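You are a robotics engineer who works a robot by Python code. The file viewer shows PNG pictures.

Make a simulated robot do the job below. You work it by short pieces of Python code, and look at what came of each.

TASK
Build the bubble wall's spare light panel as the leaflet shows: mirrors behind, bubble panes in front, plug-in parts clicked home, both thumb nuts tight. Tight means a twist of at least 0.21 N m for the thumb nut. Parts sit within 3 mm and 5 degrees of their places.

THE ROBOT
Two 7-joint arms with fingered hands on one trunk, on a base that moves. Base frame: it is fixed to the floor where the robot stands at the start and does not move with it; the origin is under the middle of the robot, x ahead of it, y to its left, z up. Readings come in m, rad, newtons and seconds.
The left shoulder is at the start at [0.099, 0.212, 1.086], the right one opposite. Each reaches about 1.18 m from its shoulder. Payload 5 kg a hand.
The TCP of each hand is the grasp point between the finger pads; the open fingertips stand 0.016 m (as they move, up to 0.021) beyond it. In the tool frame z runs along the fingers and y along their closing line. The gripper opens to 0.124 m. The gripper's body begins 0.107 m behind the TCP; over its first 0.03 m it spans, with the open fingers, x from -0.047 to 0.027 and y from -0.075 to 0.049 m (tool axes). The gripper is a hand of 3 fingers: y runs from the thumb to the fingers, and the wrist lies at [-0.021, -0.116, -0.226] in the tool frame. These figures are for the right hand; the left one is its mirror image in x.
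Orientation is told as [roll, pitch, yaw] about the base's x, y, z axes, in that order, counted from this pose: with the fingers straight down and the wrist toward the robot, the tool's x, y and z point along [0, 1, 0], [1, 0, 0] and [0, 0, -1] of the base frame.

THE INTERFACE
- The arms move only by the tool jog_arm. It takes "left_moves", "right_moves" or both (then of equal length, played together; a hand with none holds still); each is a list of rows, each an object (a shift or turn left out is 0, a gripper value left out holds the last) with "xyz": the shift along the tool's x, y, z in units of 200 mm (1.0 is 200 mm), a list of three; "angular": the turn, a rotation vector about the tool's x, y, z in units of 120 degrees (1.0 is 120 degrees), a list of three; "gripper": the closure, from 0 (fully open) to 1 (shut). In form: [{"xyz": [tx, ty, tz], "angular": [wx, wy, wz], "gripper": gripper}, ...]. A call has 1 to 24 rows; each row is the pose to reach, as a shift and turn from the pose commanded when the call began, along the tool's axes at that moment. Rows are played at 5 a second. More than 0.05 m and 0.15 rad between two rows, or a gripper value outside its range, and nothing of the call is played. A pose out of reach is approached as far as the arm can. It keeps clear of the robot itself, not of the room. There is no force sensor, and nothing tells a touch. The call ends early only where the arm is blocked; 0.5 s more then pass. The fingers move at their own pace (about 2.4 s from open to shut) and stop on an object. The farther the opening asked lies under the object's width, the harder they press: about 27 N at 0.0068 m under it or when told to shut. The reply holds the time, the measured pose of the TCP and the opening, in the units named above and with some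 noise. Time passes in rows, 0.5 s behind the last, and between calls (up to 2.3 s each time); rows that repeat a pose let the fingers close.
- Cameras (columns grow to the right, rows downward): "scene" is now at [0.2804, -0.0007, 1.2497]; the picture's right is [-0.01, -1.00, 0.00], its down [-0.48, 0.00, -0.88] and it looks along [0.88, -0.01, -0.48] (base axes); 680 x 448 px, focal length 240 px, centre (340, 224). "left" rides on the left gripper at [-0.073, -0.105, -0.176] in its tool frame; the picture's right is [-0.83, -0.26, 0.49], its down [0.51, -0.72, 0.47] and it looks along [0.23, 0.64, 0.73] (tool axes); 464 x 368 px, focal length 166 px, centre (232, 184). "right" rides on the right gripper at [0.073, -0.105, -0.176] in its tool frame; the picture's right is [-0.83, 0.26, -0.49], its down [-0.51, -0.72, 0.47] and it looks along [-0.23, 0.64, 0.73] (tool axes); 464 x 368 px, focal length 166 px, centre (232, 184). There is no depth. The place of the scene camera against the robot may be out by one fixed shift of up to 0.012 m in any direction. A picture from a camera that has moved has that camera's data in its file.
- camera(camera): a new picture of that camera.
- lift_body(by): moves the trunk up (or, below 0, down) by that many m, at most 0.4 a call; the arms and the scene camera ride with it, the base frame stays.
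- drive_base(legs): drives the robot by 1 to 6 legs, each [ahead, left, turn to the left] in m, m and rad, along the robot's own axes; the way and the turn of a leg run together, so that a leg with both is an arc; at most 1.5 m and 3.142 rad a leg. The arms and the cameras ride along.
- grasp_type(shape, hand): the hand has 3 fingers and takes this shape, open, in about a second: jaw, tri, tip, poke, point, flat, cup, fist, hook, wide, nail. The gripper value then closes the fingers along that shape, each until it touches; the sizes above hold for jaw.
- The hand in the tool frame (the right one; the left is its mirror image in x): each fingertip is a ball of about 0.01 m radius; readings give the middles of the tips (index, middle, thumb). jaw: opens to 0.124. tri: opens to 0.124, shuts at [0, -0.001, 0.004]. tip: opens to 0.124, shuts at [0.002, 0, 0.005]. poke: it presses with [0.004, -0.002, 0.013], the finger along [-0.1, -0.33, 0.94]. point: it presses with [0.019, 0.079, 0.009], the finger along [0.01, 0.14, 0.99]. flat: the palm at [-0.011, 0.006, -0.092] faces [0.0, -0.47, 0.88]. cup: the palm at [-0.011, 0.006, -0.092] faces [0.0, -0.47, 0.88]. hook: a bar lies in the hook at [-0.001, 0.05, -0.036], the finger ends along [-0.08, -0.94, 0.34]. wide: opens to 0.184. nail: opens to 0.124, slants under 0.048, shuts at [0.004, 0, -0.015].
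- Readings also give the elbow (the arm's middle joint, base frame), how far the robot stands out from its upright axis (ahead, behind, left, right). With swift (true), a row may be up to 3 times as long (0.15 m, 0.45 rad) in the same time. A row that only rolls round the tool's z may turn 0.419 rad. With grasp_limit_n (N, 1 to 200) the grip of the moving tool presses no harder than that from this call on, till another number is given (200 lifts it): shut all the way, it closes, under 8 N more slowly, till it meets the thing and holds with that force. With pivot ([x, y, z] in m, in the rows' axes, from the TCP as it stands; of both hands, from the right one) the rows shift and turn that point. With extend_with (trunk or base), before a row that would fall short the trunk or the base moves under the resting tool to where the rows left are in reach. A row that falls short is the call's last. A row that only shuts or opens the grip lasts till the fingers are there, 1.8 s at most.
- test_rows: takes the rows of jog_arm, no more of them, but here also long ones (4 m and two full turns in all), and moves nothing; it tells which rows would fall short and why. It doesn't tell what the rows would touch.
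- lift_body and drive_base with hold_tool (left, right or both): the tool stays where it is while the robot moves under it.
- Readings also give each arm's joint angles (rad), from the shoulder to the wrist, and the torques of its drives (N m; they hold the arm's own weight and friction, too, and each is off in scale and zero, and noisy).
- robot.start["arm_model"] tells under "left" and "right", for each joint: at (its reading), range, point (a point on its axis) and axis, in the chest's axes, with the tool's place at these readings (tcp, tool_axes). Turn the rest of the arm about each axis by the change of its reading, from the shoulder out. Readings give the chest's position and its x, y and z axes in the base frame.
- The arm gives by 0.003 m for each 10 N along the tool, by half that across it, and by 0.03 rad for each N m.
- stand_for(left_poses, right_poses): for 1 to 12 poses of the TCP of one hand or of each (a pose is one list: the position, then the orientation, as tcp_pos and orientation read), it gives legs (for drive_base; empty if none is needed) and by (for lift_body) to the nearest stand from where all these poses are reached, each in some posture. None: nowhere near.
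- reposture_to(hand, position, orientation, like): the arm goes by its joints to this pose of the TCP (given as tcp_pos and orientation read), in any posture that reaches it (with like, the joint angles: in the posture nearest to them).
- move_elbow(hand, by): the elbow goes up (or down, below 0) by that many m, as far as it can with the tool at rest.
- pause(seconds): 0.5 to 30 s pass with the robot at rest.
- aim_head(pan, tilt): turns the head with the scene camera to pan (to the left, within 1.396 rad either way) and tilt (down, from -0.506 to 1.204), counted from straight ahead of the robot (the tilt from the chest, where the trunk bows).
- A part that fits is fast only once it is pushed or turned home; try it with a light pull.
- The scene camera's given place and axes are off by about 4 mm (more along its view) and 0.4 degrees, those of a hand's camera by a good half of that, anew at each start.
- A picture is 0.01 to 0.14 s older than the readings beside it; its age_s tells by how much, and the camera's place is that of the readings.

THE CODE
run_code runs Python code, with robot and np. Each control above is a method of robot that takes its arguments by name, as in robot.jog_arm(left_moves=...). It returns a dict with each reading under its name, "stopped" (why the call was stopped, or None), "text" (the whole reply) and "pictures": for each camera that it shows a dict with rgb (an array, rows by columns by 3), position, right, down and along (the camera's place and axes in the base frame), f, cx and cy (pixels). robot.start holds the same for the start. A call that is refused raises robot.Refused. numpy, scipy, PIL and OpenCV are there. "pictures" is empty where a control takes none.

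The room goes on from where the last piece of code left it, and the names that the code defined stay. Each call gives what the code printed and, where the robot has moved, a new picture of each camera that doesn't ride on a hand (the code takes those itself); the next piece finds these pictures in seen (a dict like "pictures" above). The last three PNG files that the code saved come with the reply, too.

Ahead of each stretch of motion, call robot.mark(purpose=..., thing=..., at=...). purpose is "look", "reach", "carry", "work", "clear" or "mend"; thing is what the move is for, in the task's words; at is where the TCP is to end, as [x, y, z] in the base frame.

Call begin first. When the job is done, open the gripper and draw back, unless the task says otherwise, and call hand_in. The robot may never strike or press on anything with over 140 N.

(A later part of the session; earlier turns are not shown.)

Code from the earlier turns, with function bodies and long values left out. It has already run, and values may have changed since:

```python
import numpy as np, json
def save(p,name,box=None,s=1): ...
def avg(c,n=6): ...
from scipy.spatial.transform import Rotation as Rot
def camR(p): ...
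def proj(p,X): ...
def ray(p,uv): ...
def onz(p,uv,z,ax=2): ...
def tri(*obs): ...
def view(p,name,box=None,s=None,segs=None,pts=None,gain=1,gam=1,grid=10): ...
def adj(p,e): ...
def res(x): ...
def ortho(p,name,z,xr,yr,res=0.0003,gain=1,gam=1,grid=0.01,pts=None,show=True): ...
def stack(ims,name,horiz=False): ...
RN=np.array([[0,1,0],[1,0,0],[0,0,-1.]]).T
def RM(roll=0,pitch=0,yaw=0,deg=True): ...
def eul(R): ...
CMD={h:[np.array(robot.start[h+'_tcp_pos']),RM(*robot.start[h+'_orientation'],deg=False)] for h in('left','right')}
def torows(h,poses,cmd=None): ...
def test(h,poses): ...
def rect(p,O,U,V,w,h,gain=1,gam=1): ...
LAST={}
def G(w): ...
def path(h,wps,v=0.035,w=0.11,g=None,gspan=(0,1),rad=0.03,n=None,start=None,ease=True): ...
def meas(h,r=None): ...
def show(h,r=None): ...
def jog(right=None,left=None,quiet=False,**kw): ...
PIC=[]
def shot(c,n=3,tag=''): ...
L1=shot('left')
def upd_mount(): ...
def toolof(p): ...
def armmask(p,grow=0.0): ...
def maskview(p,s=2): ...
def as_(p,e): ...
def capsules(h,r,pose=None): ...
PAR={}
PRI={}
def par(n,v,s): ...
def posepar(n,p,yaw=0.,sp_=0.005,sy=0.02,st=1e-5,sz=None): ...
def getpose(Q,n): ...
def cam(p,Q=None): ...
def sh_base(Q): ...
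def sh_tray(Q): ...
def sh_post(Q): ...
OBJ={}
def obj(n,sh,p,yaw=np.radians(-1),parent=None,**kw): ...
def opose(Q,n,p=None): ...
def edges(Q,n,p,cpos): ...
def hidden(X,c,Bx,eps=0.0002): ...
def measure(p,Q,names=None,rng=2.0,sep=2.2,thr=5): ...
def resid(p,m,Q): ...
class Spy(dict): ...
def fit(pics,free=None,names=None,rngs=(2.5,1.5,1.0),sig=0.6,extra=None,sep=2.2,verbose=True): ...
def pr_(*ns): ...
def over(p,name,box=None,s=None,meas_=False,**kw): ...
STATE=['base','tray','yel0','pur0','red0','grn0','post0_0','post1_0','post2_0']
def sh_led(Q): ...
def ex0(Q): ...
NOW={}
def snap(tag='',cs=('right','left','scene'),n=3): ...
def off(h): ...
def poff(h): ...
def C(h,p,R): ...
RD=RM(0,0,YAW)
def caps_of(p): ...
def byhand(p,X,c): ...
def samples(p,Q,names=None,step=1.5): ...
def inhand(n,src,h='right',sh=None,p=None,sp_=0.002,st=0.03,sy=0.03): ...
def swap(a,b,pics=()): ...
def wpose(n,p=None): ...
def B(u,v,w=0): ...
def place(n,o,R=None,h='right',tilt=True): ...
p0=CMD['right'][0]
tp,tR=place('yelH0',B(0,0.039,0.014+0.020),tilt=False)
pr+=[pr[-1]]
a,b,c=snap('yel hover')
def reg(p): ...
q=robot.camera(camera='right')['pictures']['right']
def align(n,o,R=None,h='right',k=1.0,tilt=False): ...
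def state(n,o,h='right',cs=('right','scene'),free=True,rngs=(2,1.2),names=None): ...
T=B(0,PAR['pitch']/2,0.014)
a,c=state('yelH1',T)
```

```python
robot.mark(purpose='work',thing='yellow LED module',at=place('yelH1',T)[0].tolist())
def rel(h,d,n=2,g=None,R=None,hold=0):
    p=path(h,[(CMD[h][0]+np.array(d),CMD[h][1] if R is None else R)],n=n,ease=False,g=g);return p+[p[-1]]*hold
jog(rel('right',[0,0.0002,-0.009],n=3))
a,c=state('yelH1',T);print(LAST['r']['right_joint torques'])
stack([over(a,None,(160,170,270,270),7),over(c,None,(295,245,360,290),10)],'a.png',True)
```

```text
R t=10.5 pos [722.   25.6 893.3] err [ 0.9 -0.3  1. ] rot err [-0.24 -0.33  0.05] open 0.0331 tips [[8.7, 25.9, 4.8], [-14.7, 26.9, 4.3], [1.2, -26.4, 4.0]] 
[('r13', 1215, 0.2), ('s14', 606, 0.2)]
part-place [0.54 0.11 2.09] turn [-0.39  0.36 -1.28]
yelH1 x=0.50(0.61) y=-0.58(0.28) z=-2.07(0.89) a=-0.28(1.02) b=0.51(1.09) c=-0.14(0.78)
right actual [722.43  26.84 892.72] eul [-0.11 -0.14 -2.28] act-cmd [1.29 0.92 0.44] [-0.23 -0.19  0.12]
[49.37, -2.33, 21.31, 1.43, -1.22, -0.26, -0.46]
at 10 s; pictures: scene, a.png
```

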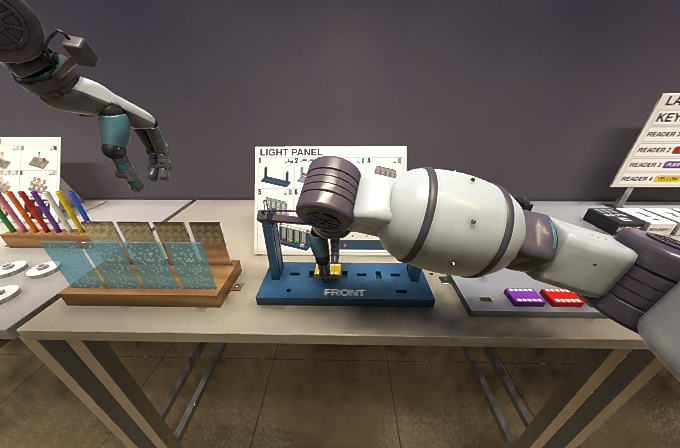

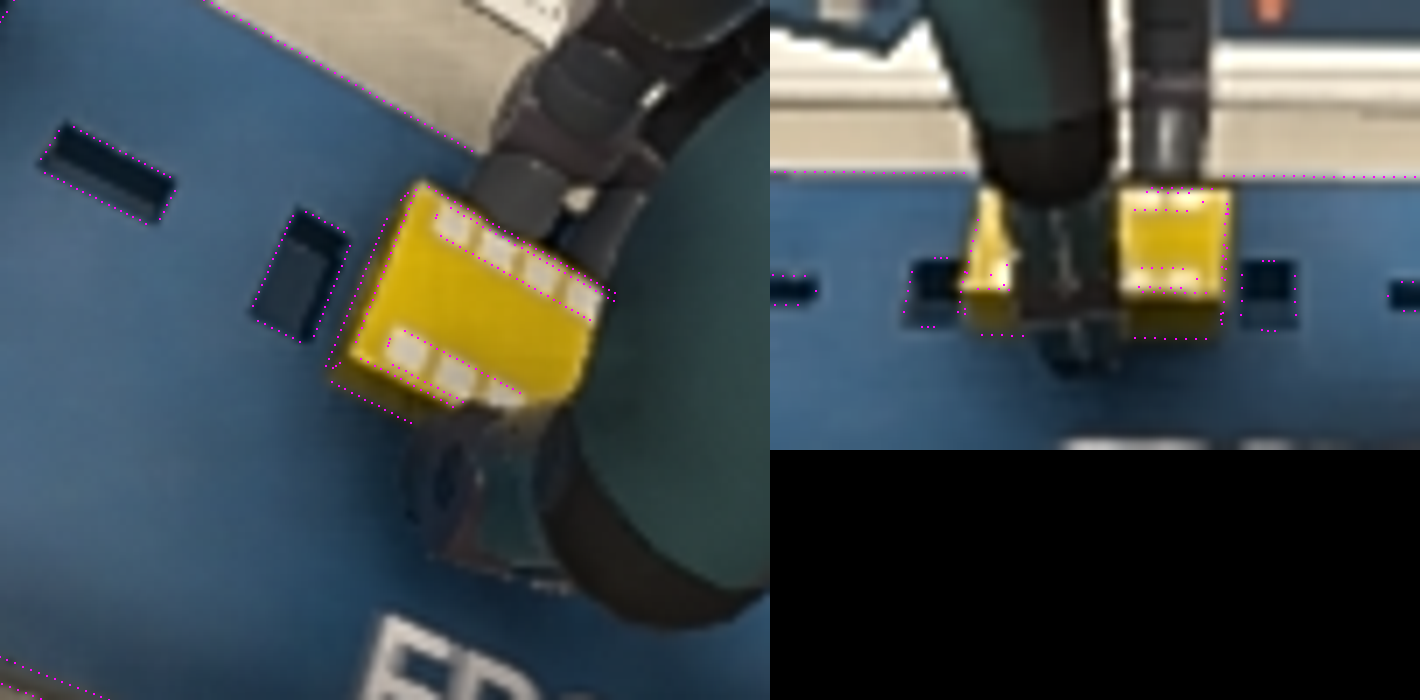

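```python
jog(rel('right',[0,0,-0.009],n=3))
a,c=state('yelH1',T);print(LAST['r']['right_joint torques'])
stack([over(a,None,(160,170,270,270),7),over(c,None,(295,245,360,290),10)],'a.png',True)
```

```text
R t=11.5 pos [722.2  27.2 890.7] err [1.1 1.3 7.4] rot err [ 0.23 -0.06 -0.06] open 0.0332 tips [[8.7, 25.9, 4.8], [-15.2, 27.2, 3.8], [1.8, -26.3, 3.0]] 
[('r15', 1199, 0.22), ('s16', 597, 0.2)]
part-place [ 0.43 -0.05 -0.37] turn [-0.18  0.23 -1.29]
yelH1 x=0.55(0.63) y=-0.93(0.31) z=-1.54(0.92) a=-0.52(1.09) b=0.22(1.05) c=-0.04(0.81)
right actual [722.29  27.01 889.73] eul [ 0.35  0.01 -2.38] act-cmd [1.15 1.09 6.45] [ 0.24 -0.05  0.02]
[39.83, -2.57, 13.54, 1.35, -0.05, -0.17, -0.57]
at 11 s; pictures: scene, a.png
```

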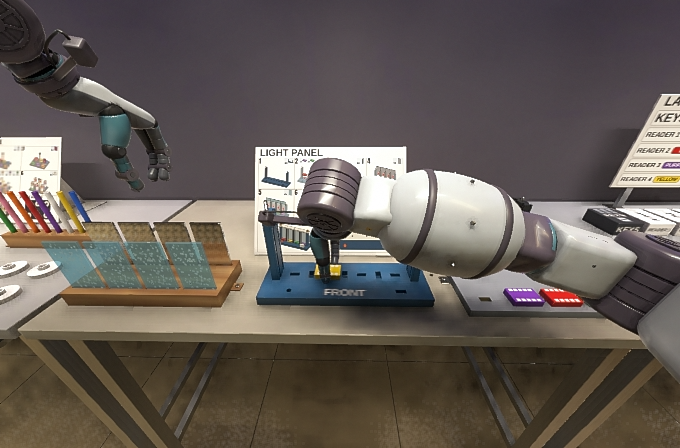

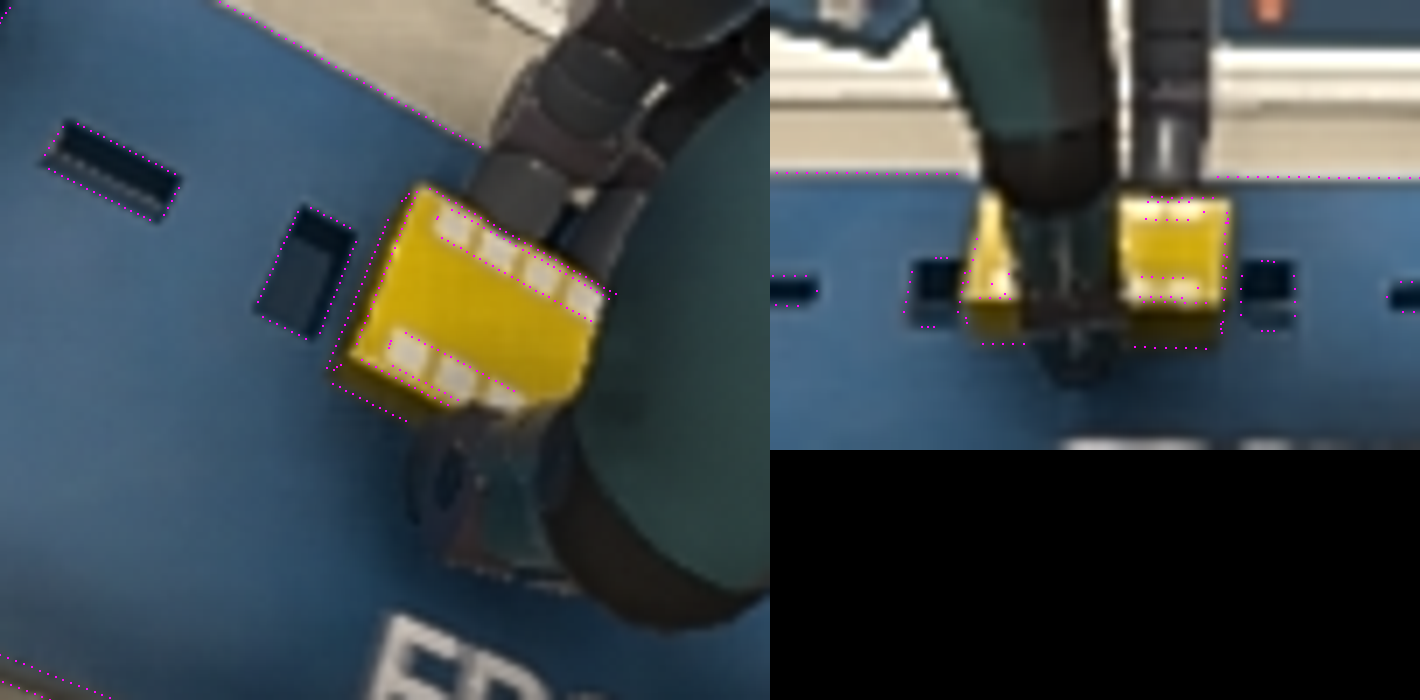

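```python
jog(rel('right',[0,0,0.0085],n=2))
a,c=state('yelH1',T);print(LAST['r']['right_joint torques'])
stack([over(a,None,(160,170,270,270),7),over(c,None,(295,245,360,290),10)],'a.png',True)
```

```text
R t=12.1 pos [722.2  27.2 890.9] err [ 1.1  1.3 -0.9] rot err [ 0.   -0.11 -0.01] open 0.0332 tips [[8.7, 25.9, 4.8], [-15.2, 27.2, 3.8], [0.8, -27.4, 4.2]] 
[('r17', 1197, 0.23), ('s18', 601, 0.19)]
part-place [ 0.17 -0.07  0.06] turn [-0.59  0.32 -1.37]
yelH1 x=0.54(0.62) y=-0.15(0.31) z=-1.70(0.92) a=-0.67(1.10) b=0.26(1.07) c=-0.21(0.81)
right actual [722.    26.22 890.32] eul [ 0.08  0.06 -2.3 ] act-cmd [ 0.85  0.3  -1.46] [-0.03  0.01  0.1 ]
[53.91, -3.63, 23.48, 2.35, -1.61, -0.39, -0.45]
at 12 s; pictures: scene, a.png
```

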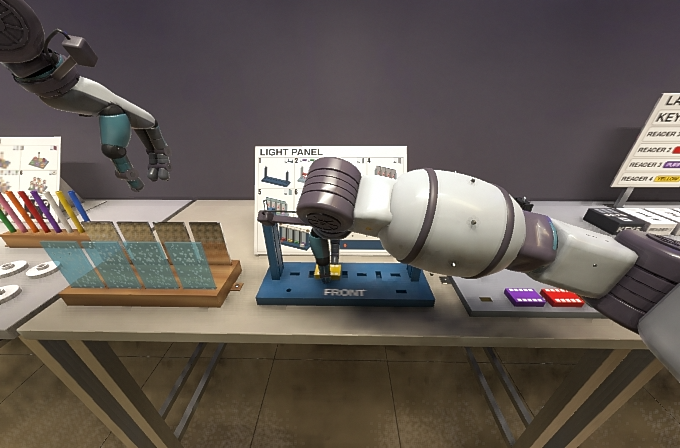

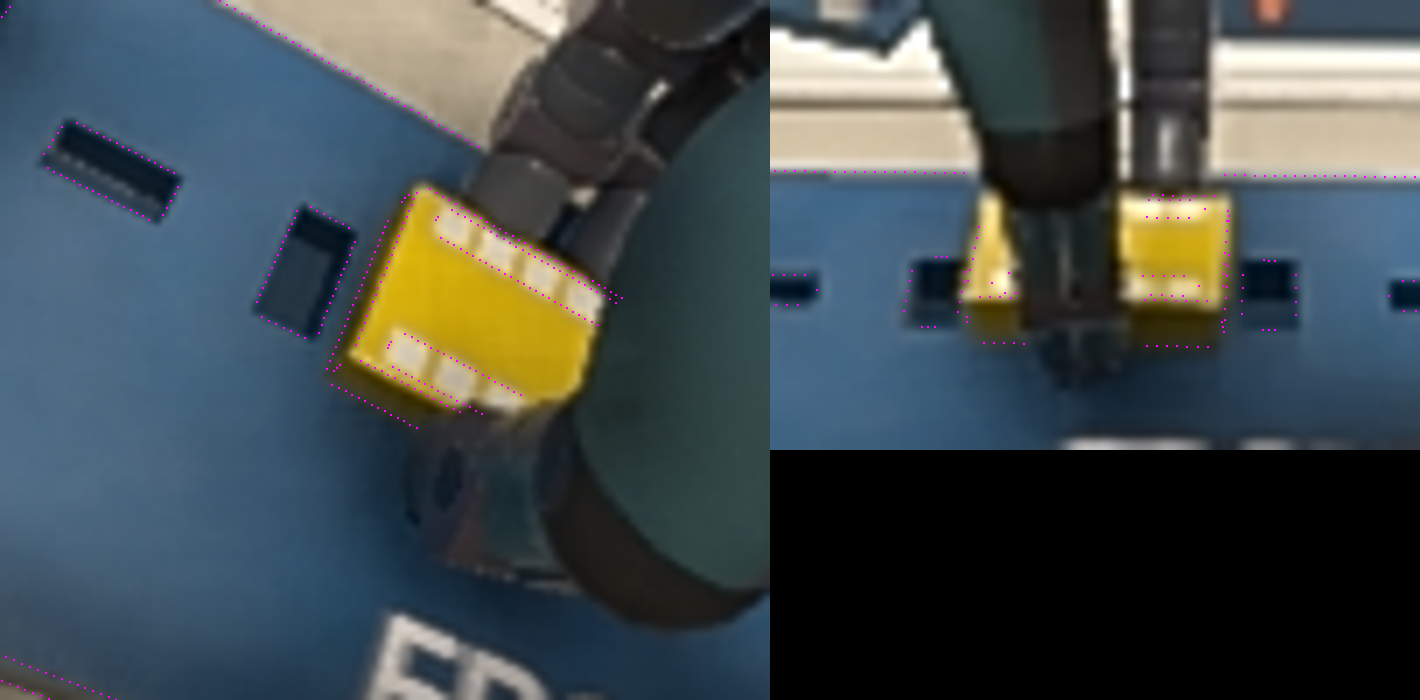

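```python
obj('yel',sh_led,(0,PAR['pitch']/2,0.014),yaw=0,parent='base',sp_=0.0007);swap('yelH1','yel')
Rb=getpose(PAR,'base')[1]; YAW=np.degrees(PAR['base.c']); RD=RM(0,0,YAW)
def ledgrasp(n,dx=-0.002,roll=0):
    o=getpose(PAR,n)[0]; return np.array([o[0]-0.0003,o[1]-dx,o[2]+0.0012]),RM(roll,0,YAW)
def leave_led(n=2):
    p0=CMD['right'][0]+[0,0,-0.0012]
    return [(p0,CMD['right'][1],G(0.040)),(p0,CMD['right'][1],G(0.050))]
pr_('grn0')
gp,gR=ledgrasp('grn0')
robot.mark(purpose='clear',thing='yellow LED module',at=(CMD['right'][0]+[0,0,0.03]).tolist())
pr=leave_led();p0=pr[-1][0]
full=path('right',[(p0+[0,0,0.045],CMD['right'][1],0.02),([0.61,-0.10,0.94],RD,0.04),([0.61,-0.25,0.94],RD,0.04),(gp+[0,0,0.045],gR,0.03),(gp+[0,0,0.006],gR)],start=pr[-1][:2],g=(G(0.054),G(0.054)),v=0.04)
jog(pr+full[:1],quiet=True)
robot.mark(purpose='reach',thing='green LED module',at=gp.tolist())
jog(full[1:]+[(gp,gR,G(0.052)),(gp,gR,G(0.029))])
inhand('grnH0','grn0',p=dict(tool={'right':meas('right')}));swap('grn0','grnH0')
a,c=state('grnH0',getpose(PAR,'grn0')[0],names=['grnH0','tray','base'],rngs=(3,2,1.2))
stack([over(a,None,(160,170,270,270),7),over(c,None,(560,265,640,325),9)],'a.png',True)
```

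```text
grn0 x=644.38(1.06) y=-529.44(1.11) z=882.83(0.94) c=-0.94(0.37)
R t=19.6 pos [ 646.8 -527.7  882.6] err [ 2.7 -0.3 -1.4] rot err [-0.   -0.23  0.05] open 0.0331 tips [[7.7, 25.0, 5.4], [-16.3, 24.8, 3.9], [0.0, -26.7, 2.9]] 
[('r19', 660, 0.13), ('s20', 1198, 0.19)]
part-place [ 0.49 -0.1   0.77] turn [-0.2   0.5   0.32]
grnH0 x=-0.46(0.49) y=-2.94(0.52) z=-0.47(0.59) a=-0.24(0.69) b=0.71(0.99) c=0.34(0.70)
right actual [ 645.38 -526.62  884.07] eul [ 0.04 -0.21 -1.16] act-cmd [1.3  0.82 0.04] [ 0.04 -0.21 -0.02]
at 20 s; pictures: scene, a.png
```

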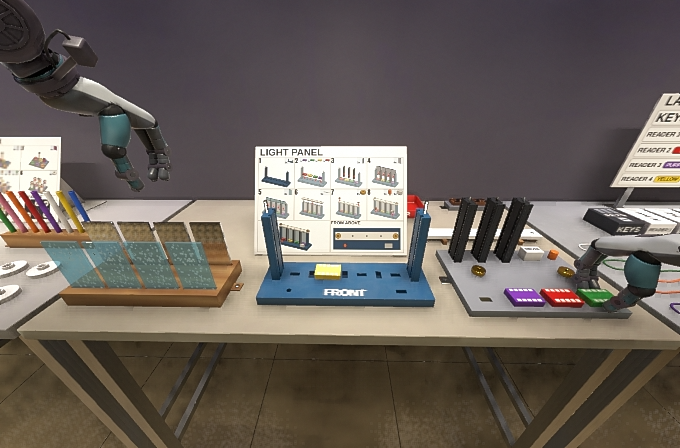

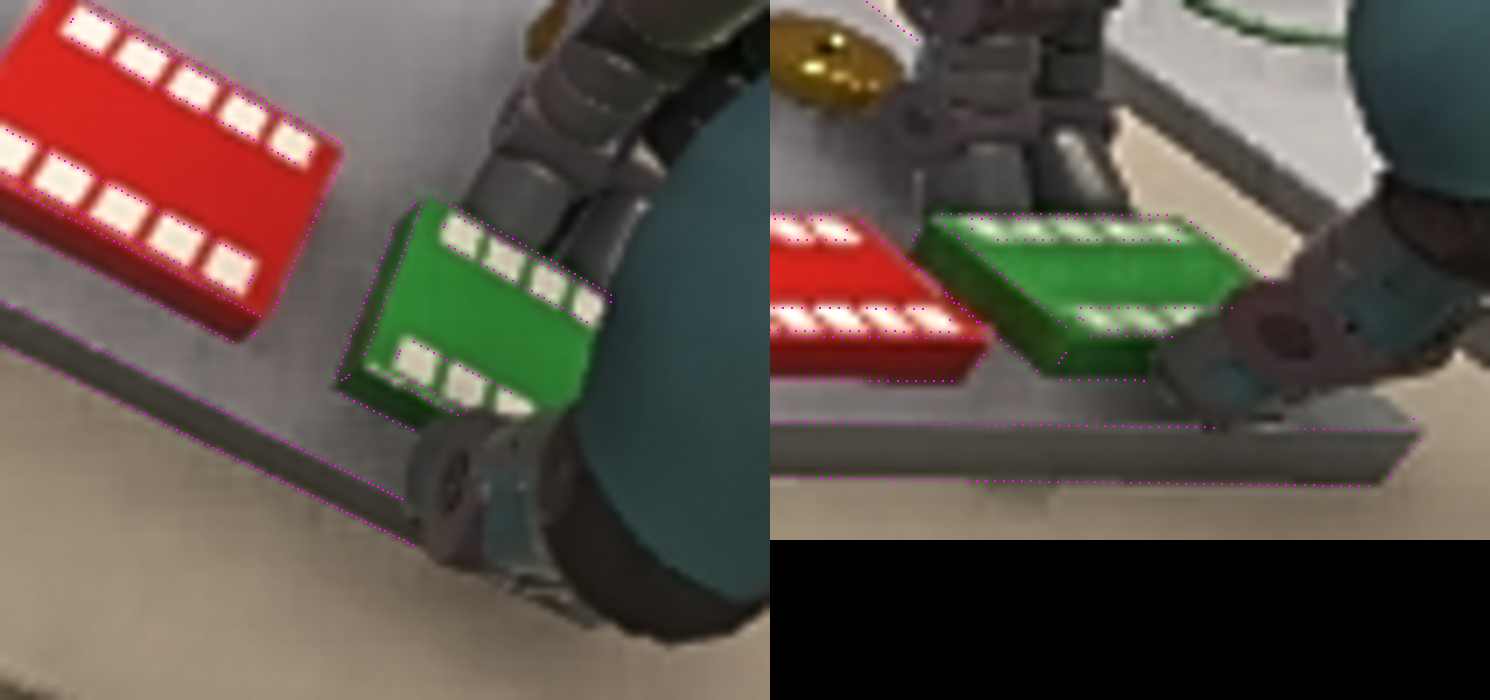

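```python
def carry_led(n,T,via,roll=None,gap=0.016,comp=(0.0012,0.0016,0)):
    p0=CMD['right'][0]; tp,tR=place(n,T+[0,0,gap],tilt=roll is not None)
    tp=tp-np.array(comp)
    pr=path('right',[(p0+[0,0,0.016],CMD['right'][1])],n=2,ease=False)
    pr+=path('right',[(p0+[0,0,0.045],CMD['right'][1],0.02)]+[(v,tR,0.04) for v in via]+[(tp+[0,0,0.016],tR,0.02),(tp,tR)],start=pr[-1][:2],v=0.04)
    return pr+[pr[-1]]
T=B(0,-PAR['pitch']/2,0.014)
robot.mark(purpose='carry',thing='green LED module',at=place('grnH0',T)[0].tolist())
jog(carry_led('grnH0',T,[[0.612,-0.25,0.935],[0.612,-0.095,0.935]]))
inhand('grnH1','grnH0',sp_=0.0012,st=0.015,sy=0.015);swap('grnH0','grnH1')
a,c=state('grnH1',T,rngs=(3,2,1.2),names=['grnH1','base','yel'])
stack([over(a,None,(140,150,270,270),6),over(c,None,(300,200,430,300),6)],'a.png',True)
```

```text
R t=23.8 pos [720.6 -51.5 905. ] err [ 0.4 -0.8 -0. ] rot err [-0.11  0.23  0.1 ] open 0.0325 tips [[7.7, 25.0, 5.4], [-14.9, 25.4, 3.6], [-1.3, -28.8, 4.0]] 
[('r21', 1294, 0.2), ('s22', 713, 0.2)]
part-place [-2.15 -1.27 15.66] turn [-0.89  0.87  0.72]
grnH1 x=-2.01(0.53) y=-2.60(0.29) z=-1.66(0.80) a=-0.80(0.71) b=0.65(0.75) c=0.87(0.58)
right actual [720.71 -50.7  905.87] eul [-0.09  0.22 -1.28] act-cmd [ 0.56 -0.    0.85] [-0.09  0.22  0.19]
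at 24 s; pictures: scene, a.png
```

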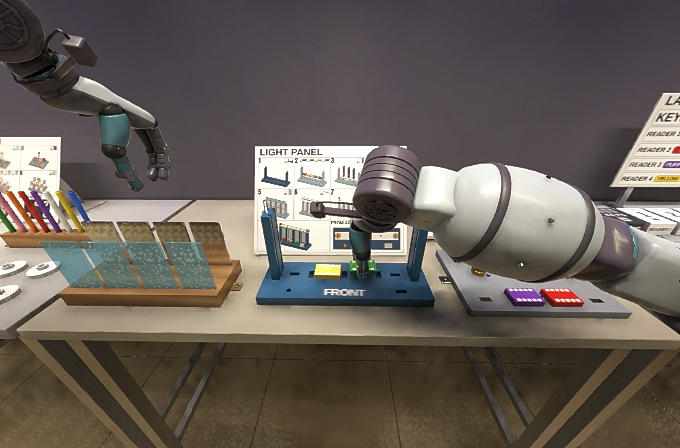

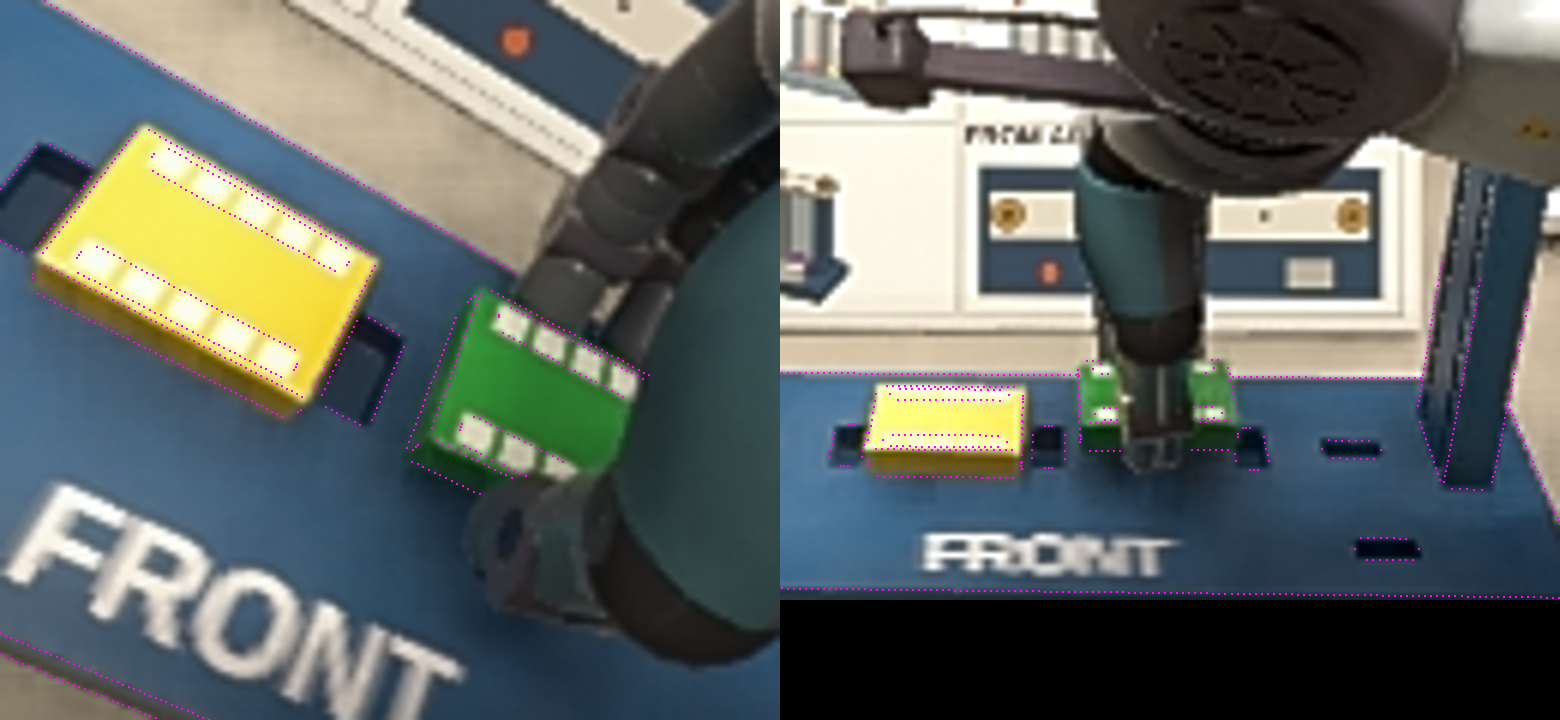

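```python
def dpart(n,T):
    w,R=opose(PAR,n,NOW); return T-w
def enter(n,T,h='right',gap1=0.012,gap2=0.003,turn=0):
    d=dpart(n,T);p0,R0_=CMD[h];R1_=Rot.from_euler('z',turn,degrees=True).as_matrix()@R0_
    a_=p0+d+[0,0,gap1];b_=p0+d+[0,0,gap2]
    return [(a_+[0,0,0.001],R1_,None),(a_,R1_,None)]+path(h,[(b_,R1_)],n=2,ease=False,start=(a_,R1_))
robot.mark(purpose='work',thing='green LED module',at=place('grnH1',T)[0].tolist())
jog(enter('grnH1',T))
a,c=state('grnH1',T,names=['grnH1','base','yel']);print(LAST['r']['right_joint torques'])
stack([over(a,None,(140,150,270,270),6),over(c,None,(300,200,430,300),6)],'a.png',True)
```

```text
R t=25.0 pos [722.8 -50.4 891.6] err [ 0.5 -0.9 -0.8] rot err [0.   0.11 0.1 ] open 0.0335 tips [[9.1, 25.1, 4.8], [-14.9, 25.4, 3.6], [-0.2, -28.0, 2.9]] 
[('r23', 1350, 0.18), ('s24', 695, 0.2)]
part-place [0.42 0.73 2.87] turn [-0.77  0.68  0.2 ]
grnH1 x=-1.16(0.53) y=-2.36(0.27) z=-1.38(0.78) a=-0.69(0.69) b=0.65(0.75) c=0.48(0.58)
right actual [722.48 -48.97 892.8 ] eul [-0.08  0.03 -1.41] act-cmd [0.14 0.49 0.44] [-0.08  0.03  0.06]
[46.91, -1.22, 21.55, 1.98, -0.94, -0.82, -0.45]
at 25 s; pictures: scene, a.png
```

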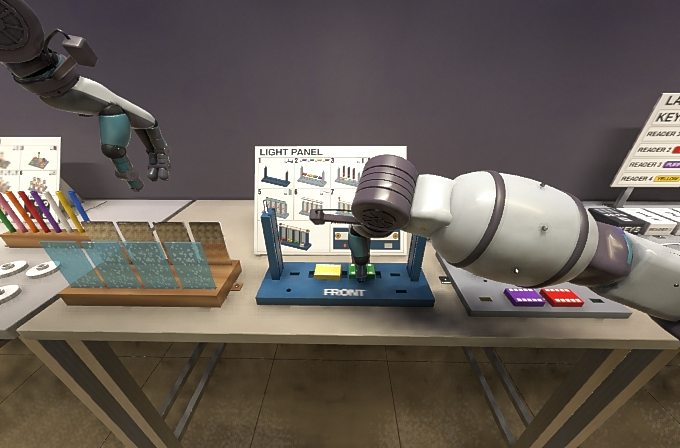

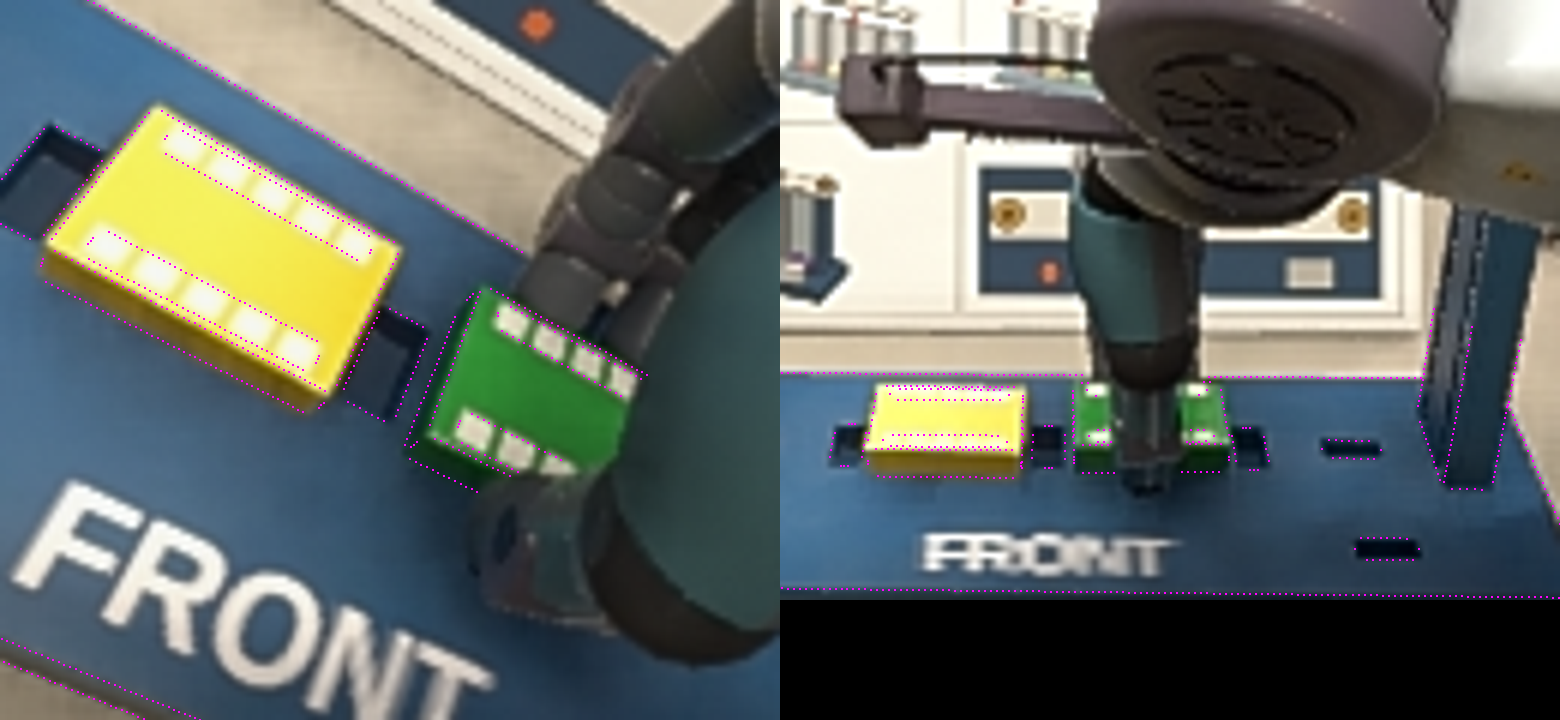

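```python
def press_pull(n,T,h='right',over_=0.006,pull=0.002,names=None,cs=None,lat=(0,0)):
    d=dpart(n,T);lag=off(h)[0][2];cs=cs or (h,'scene')
    jog(**{h:rel(h,[lat[0],lat[1],d[2]+lag-over_],n=3)},quiet=True)
    state(n,T,h,cs,names=names);print('tq',LAST['r'][h+'_joint torques'])
    z0=NOW['tool'][h][0][2];lag=off(h)[0][2];gap=-dpart(n,T)[2]
    if gap>0.0012: print('NOT HOME');return False,None
    jog(**{h:rel(h,[0,0,lag+pull],n=2)},quiet=True)
    ps=state(n,T,h,cs,names=names);print('tq',LAST['r'][h+'_joint torques'])
    print('pull: hand rose %.2f mm, lag %.2f mm'%((NOW['tool'][h][0][2]-z0)*1000,off(h)[0][2]*1000));return True,ps
ok,ps=press_pull('grnH1',T,names=['grnH1','base','yel'],lat=(0,-0.0003))
a,c=NOW['right'],NOW['scene']
stack([over(a,None,(140,150,270,270),6),over(c,None,(300,200,430,300),6)],'a.png',True)
```

```text
[('r25', 1373, 0.18), ('s26', 692, 0.21)]
part-place [ 0.29  0.05 -0.18] turn [-0.29  0.55  0.12]
grnH1 x=-1.87(0.52) y=-2.08(0.27) z=-1.66(0.76) a=-0.46(0.68) b=0.49(0.74) c=0.43(0.56)
right actual [723.03 -49.96 890.04] eul [ 0.18  0.06 -1.44] act-cmd [ 0.7  -0.19  6.1 ] [0.18 0.05 0.03]
tq [39.16, -4.1, 14.43, 0.51, -0.27, -0.8, -0.55]
[('r27', 1382, 0.22), ('s28', 695, 0.21)]
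part-place [0.03 0.15 0.3 ] turn [-0.28  0.38  0.07]
grnH1 x=-1.46(0.52) y=-1.93(0.27) z=-2.14(0.78) a=-0.40(0.69) b=0.39(0.74) c=0.38(0.55)
right actual [722.36 -49.99 891.01] eul [ 0.12 -0.01 -1.45] act-cmd [ 0.03 -0.22 -1.03] [ 0.12 -0.01  0.02]
tq [49.18, -3.85, 21.84, 1.34, -1.36, -1.08, -0.47]
pull: hand rose 0.97 mm, lag -1.03 mm
at 27 s; pictures: scene, a.png
```

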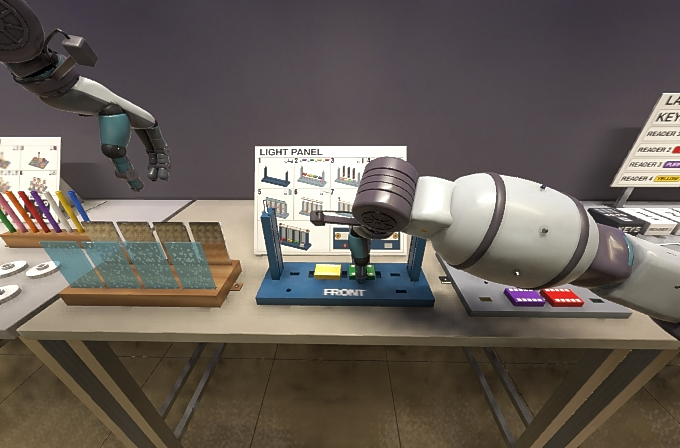

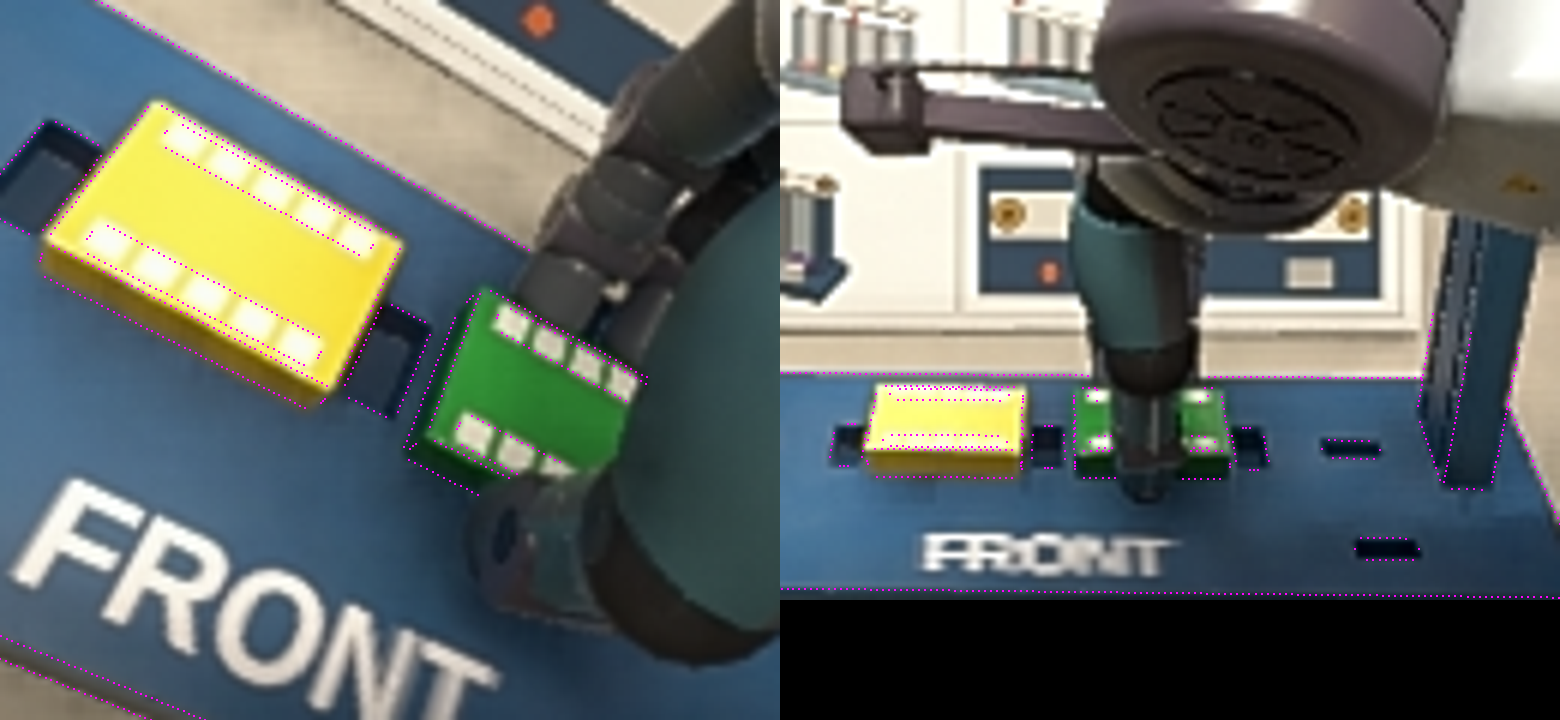

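```python
z0=NOW['tool']['right'][0][2]
jog(rel('right',[0,0,0.0012],n=1))
a,c=state('grnH1',T,names=['grnH1','base','yel']);print(LAST['r']['right_joint torques'],(NOW['tool']['right'][0][2]-z0)*1000);pr_('pic%d'%a['id'],'pic%d'%c['id'])
```

```text
R t=27.4 pos [723.4 -50.  891.2] err [ 1.1 -0.2 -2. ] rot err [ 0.17 -0.12  0.16] open 0.0323 tips [[8.1, 24.0, 5.3], [-16.2, 26.1, 4.6], [0.2, -29.2, 4.5]] 
[('r29', 1376, 0.23), ('s30', 692, 0.2)]
part-place [-0.08  0.2   0.43] turn [-0.34  0.46  0.16]
grnH1 x=-2.19(0.50) y=-2.22(0.27) z=-2.17(0.75) a=-0.42(0.68) b=0.57(0.73) c=0.41(0.56)
right actual [722.99 -49.66 891.16] eul [ 0.08 -0.11 -1.38] act-cmd [ 0.65  0.1  -2.08] [ 0.08 -0.11  0.09]
[51.23, -2.4, 23.78, 1.94, -1.65, -1.08, -0.31] 0.1540893197652382
pic29 0=-0.43(0.23) 1=0.30(0.22) 2=0.92(0.13) 3=-0.01(0.91) 4=0.43(0.86) 5=1.00(0.56)
pic30 0=0.02(0.19) 1=-0.03(0.19) 2=0.03(0.21) 3=0.05(0.35) 4=0.03(0.34) 5=0.05(0.44)
at 27 s; pictures: scene
```

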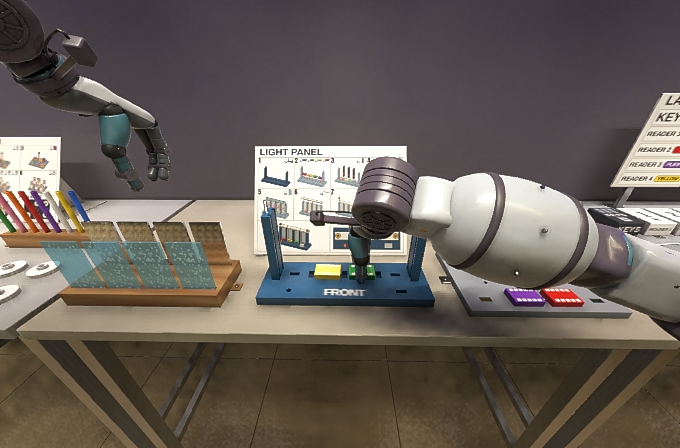

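```python
def ctool(hp,Q):
    if 'id' not in hp: return toolof(hp)
    return toolof(adj(hp,[Q['pic%d.%d'%(hp['id'],i)] for i in range(6)]))
def opose(Q,n,p=None):
    o,R=getpose(Q,n);pa=OBJ[n][1]
    if pa in('left','right'):
        tp,tR=ctool(p['hp'][pa],Q) if 'hp' in p else p['tool'][pa]; tR=tR@RN.T; return tp+tR@o,tR@R
    if pa: po,pR=opose(Q,pa,p); return po+pR@o,pR@R
    return o,R
_snap=snap
def snap(tag='',cs=('right','left','scene'),n=3):
    ps=_snap(tag,cs,n);hp={h:NOW[h] for h in('left','right')};NOW['hp']=hp
    for p in ps: p['hp']=hp
    return ps
def retool(): NOW['tool']={h:ctool(NOW['hp'][h],PAR) for h in('left','right')}
def state(n,o,h='right',cs=('right','scene'),free=True,rngs=(2,1.2),names=None,also=(),ps=None):
    ps=ps or snap(n,cs)
    fit(ps,free=([n] if free else [])+list(also)+['pic%d'%p['id'] for p in ps],names=names or [n,'base'],rngs=rngs);retool()
    w,R=opose(PAR,n,NOW);Rb=getpose(PAR,'base')[1]
    print('part-place',np.round(Rb.T@(w-o)*1000,2),'turn',np.round(Rot.from_matrix(Rb.T@R).as_euler('xyz',degrees=True),2));pr_(n);poff(h)
    return ps
obj('grn',sh_led,(0,-PAR['pitch']/2,0.014),yaw=0,parent='base',sp_=0.0007);swap('grnH1','grn')
def fetch_led(prev,n,thing,dx,roll,out=()):
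    gp,gR=ledgrasp(n,dx,roll);gp=gp-[0.0006,0.0004,0]
    robot.mark(purpose='clear',thing=prev,at=(CMD['right'][0]+[0,0,0.03]).tolist())
    p0=CMD['right'][0]+[0,0,off('right')[0][2]];R0_=CMD['right'][1]
    pr=[(p0,R0_,G(0.050))]
    jog(pr+[(p0+[0,0,0.002],R0_,G(0.052))],quiet=True) if False else None
    full=path('right',[(p0+[0,0,0.045],R0_,0.02)]+[(o,RD,0.04) for o in out]+[([0.61,-0.095,0.94],RD,0.04),([0.61,-0.25,0.94],RD,0.04),(gp+[0,0,0.045],gR,0.03),(gp+[0,0,0.006],gR)],start=(p0,R0_),g=(G(0.054),G(0.054)),v=0.04)
    jog([(p0,R0_,G(0.042)),(p0,R0_,G(0.050))]+full[:1],quiet=True)
    robot.mark(purpose='reach',thing=thing,at=gp.tolist())
    jog(full[1:]+[(gp,gR,G(0.052)),(gp,gR,G(0.029))])
fetch_led('green LED module','red0','red LED module',0.005,2)
inhand('redH0','red0',p=dict(tool={'right':meas('right')}));swap('red0','redH0')
a,c=state('redH0',getpose(PAR,'red0')[0],names=['redH0','tray','base','pur0'],rngs=(3,2,1.2))
stack([over(a,None,(150,160,270,270),6),over(c,None,(520,255,620,325),7)],'a.png',True)
```

```text
R t=34.2 pos [ 647.  -459.4  884.2] err [2.  0.5 0.2] rot err [-0.06 -0.17  0.16] open 0.0339 tips [[7.9, 26.0, 5.3], [-16.0, 25.7, 4.3], [0.0, -27.3, 3.0]] 
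[('r31', 1058, 0.14), ('s32', 1244, 0.18)]
part-place [-0.07  0.31  0.19] turn [0.15 0.46 0.43]
redH0 x=-0.73(0.43) y=5.56(0.42) z=-0.45(0.63) a=-1.92(0.78) b=0.73(1.01) c=0.33(0.74)
right actual [ 646.5  -459.79  883.27] eul [ 2.08 -0.26 -1.06] act-cmd [ 1.46  0.12 -0.76] [ 0.07 -0.26  0.07]
at 34 s; pictures: scene, a.png
```

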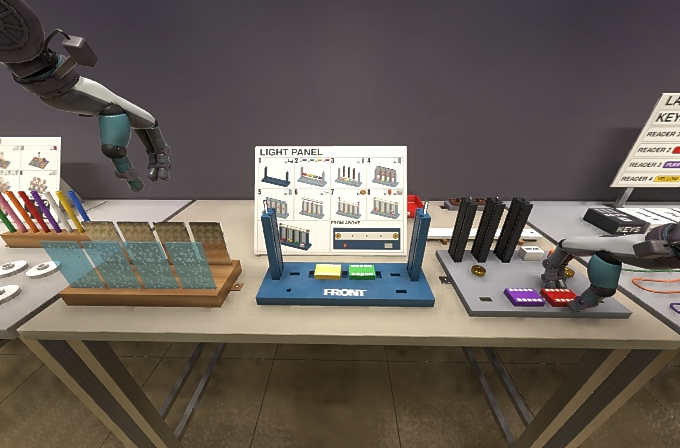

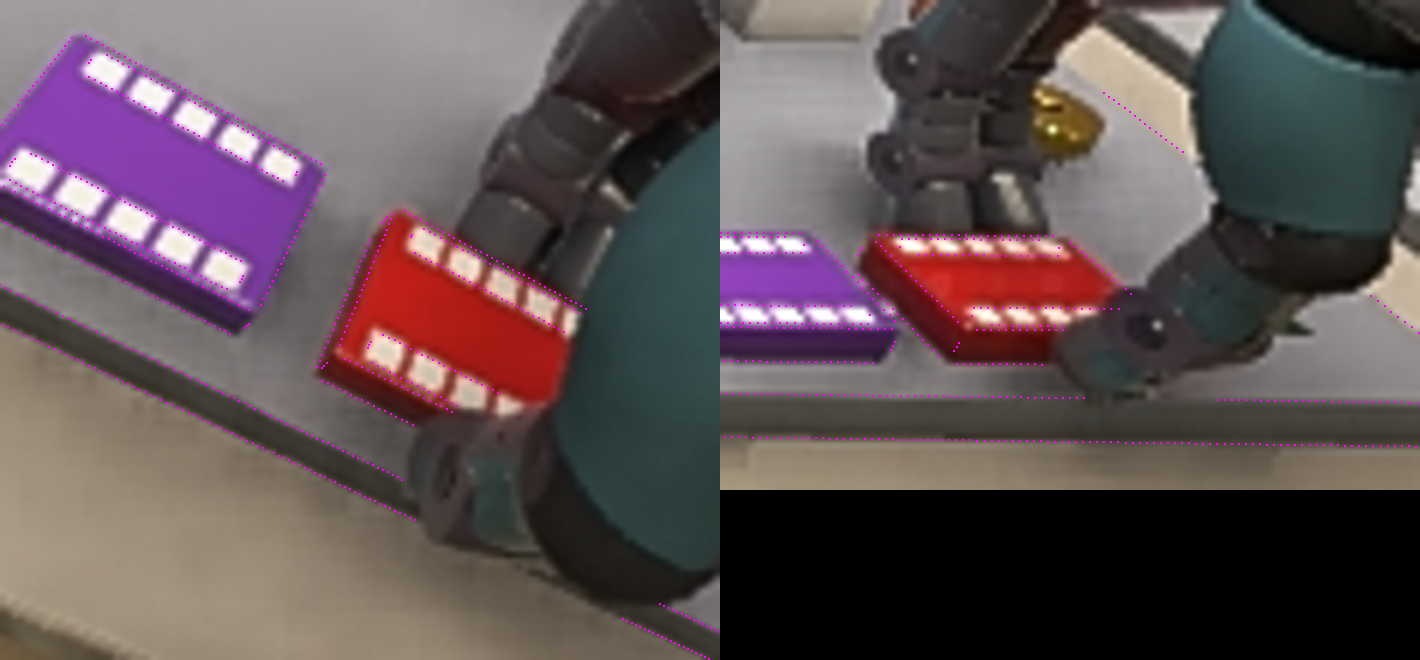

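```python
T=B(0,1.5*PAR['pitch'],0.014)
robot.mark(purpose='carry',thing='red LED module',at=place('redH0',T)[0].tolist())
PAR['redH0.b']=0.003
jog(carry_led('redH0',T,[[0.612,-0.25,0.935],[0.612,-0.095,0.935],[0.715,0.07,0.935]],roll=2,comp=(0.0005,0.004,0),gap=0.017))
inhand('redH1','redH0',sp_=0.0012,st=0.015,sy=0.015);swap('redH0','redH1')
NB=['base','yel','grn']
a,c=state('redH1',T,rngs=(3,2,1.2),names=['redH1']+NB)
stack([over(a,None,(140,130,290,270),6),over(c,None,(250,200,380,300),6)],'a.png',True)
view(NOW['left'],'b.png',(330,80,464,260))
```

```text
R t=38.6 pos [724.2  95.1 906.6] err [0.2 0.4 0.8] rot err [-0.15  0.05  0.04] open 0.0322 tips [[7.9, 26.0, 5.3], [-16.2, 25.8, 5.8], [0.7, -28.3, 3.9]] 
[('r33', 1103, 0.19), ('s34', 572, 0.19)]
part-place [ 0.35 -2.9  17.1 ] turn [ 0.22  0.29 -0.35]
redH1 x=-1.25(0.47) y=5.70(0.39) z=-0.68(0.72) a=-1.80(0.75) b=0.42(0.76) c=-0.05(0.64)
right actual [725.31  95.63 906.14] eul [ 2.02 -0.12 -1.45] act-cmd [1.31 0.93 0.32] [0.09 0.03 0.02]
at 39 s; pictures: scene, a.png, b.png
```

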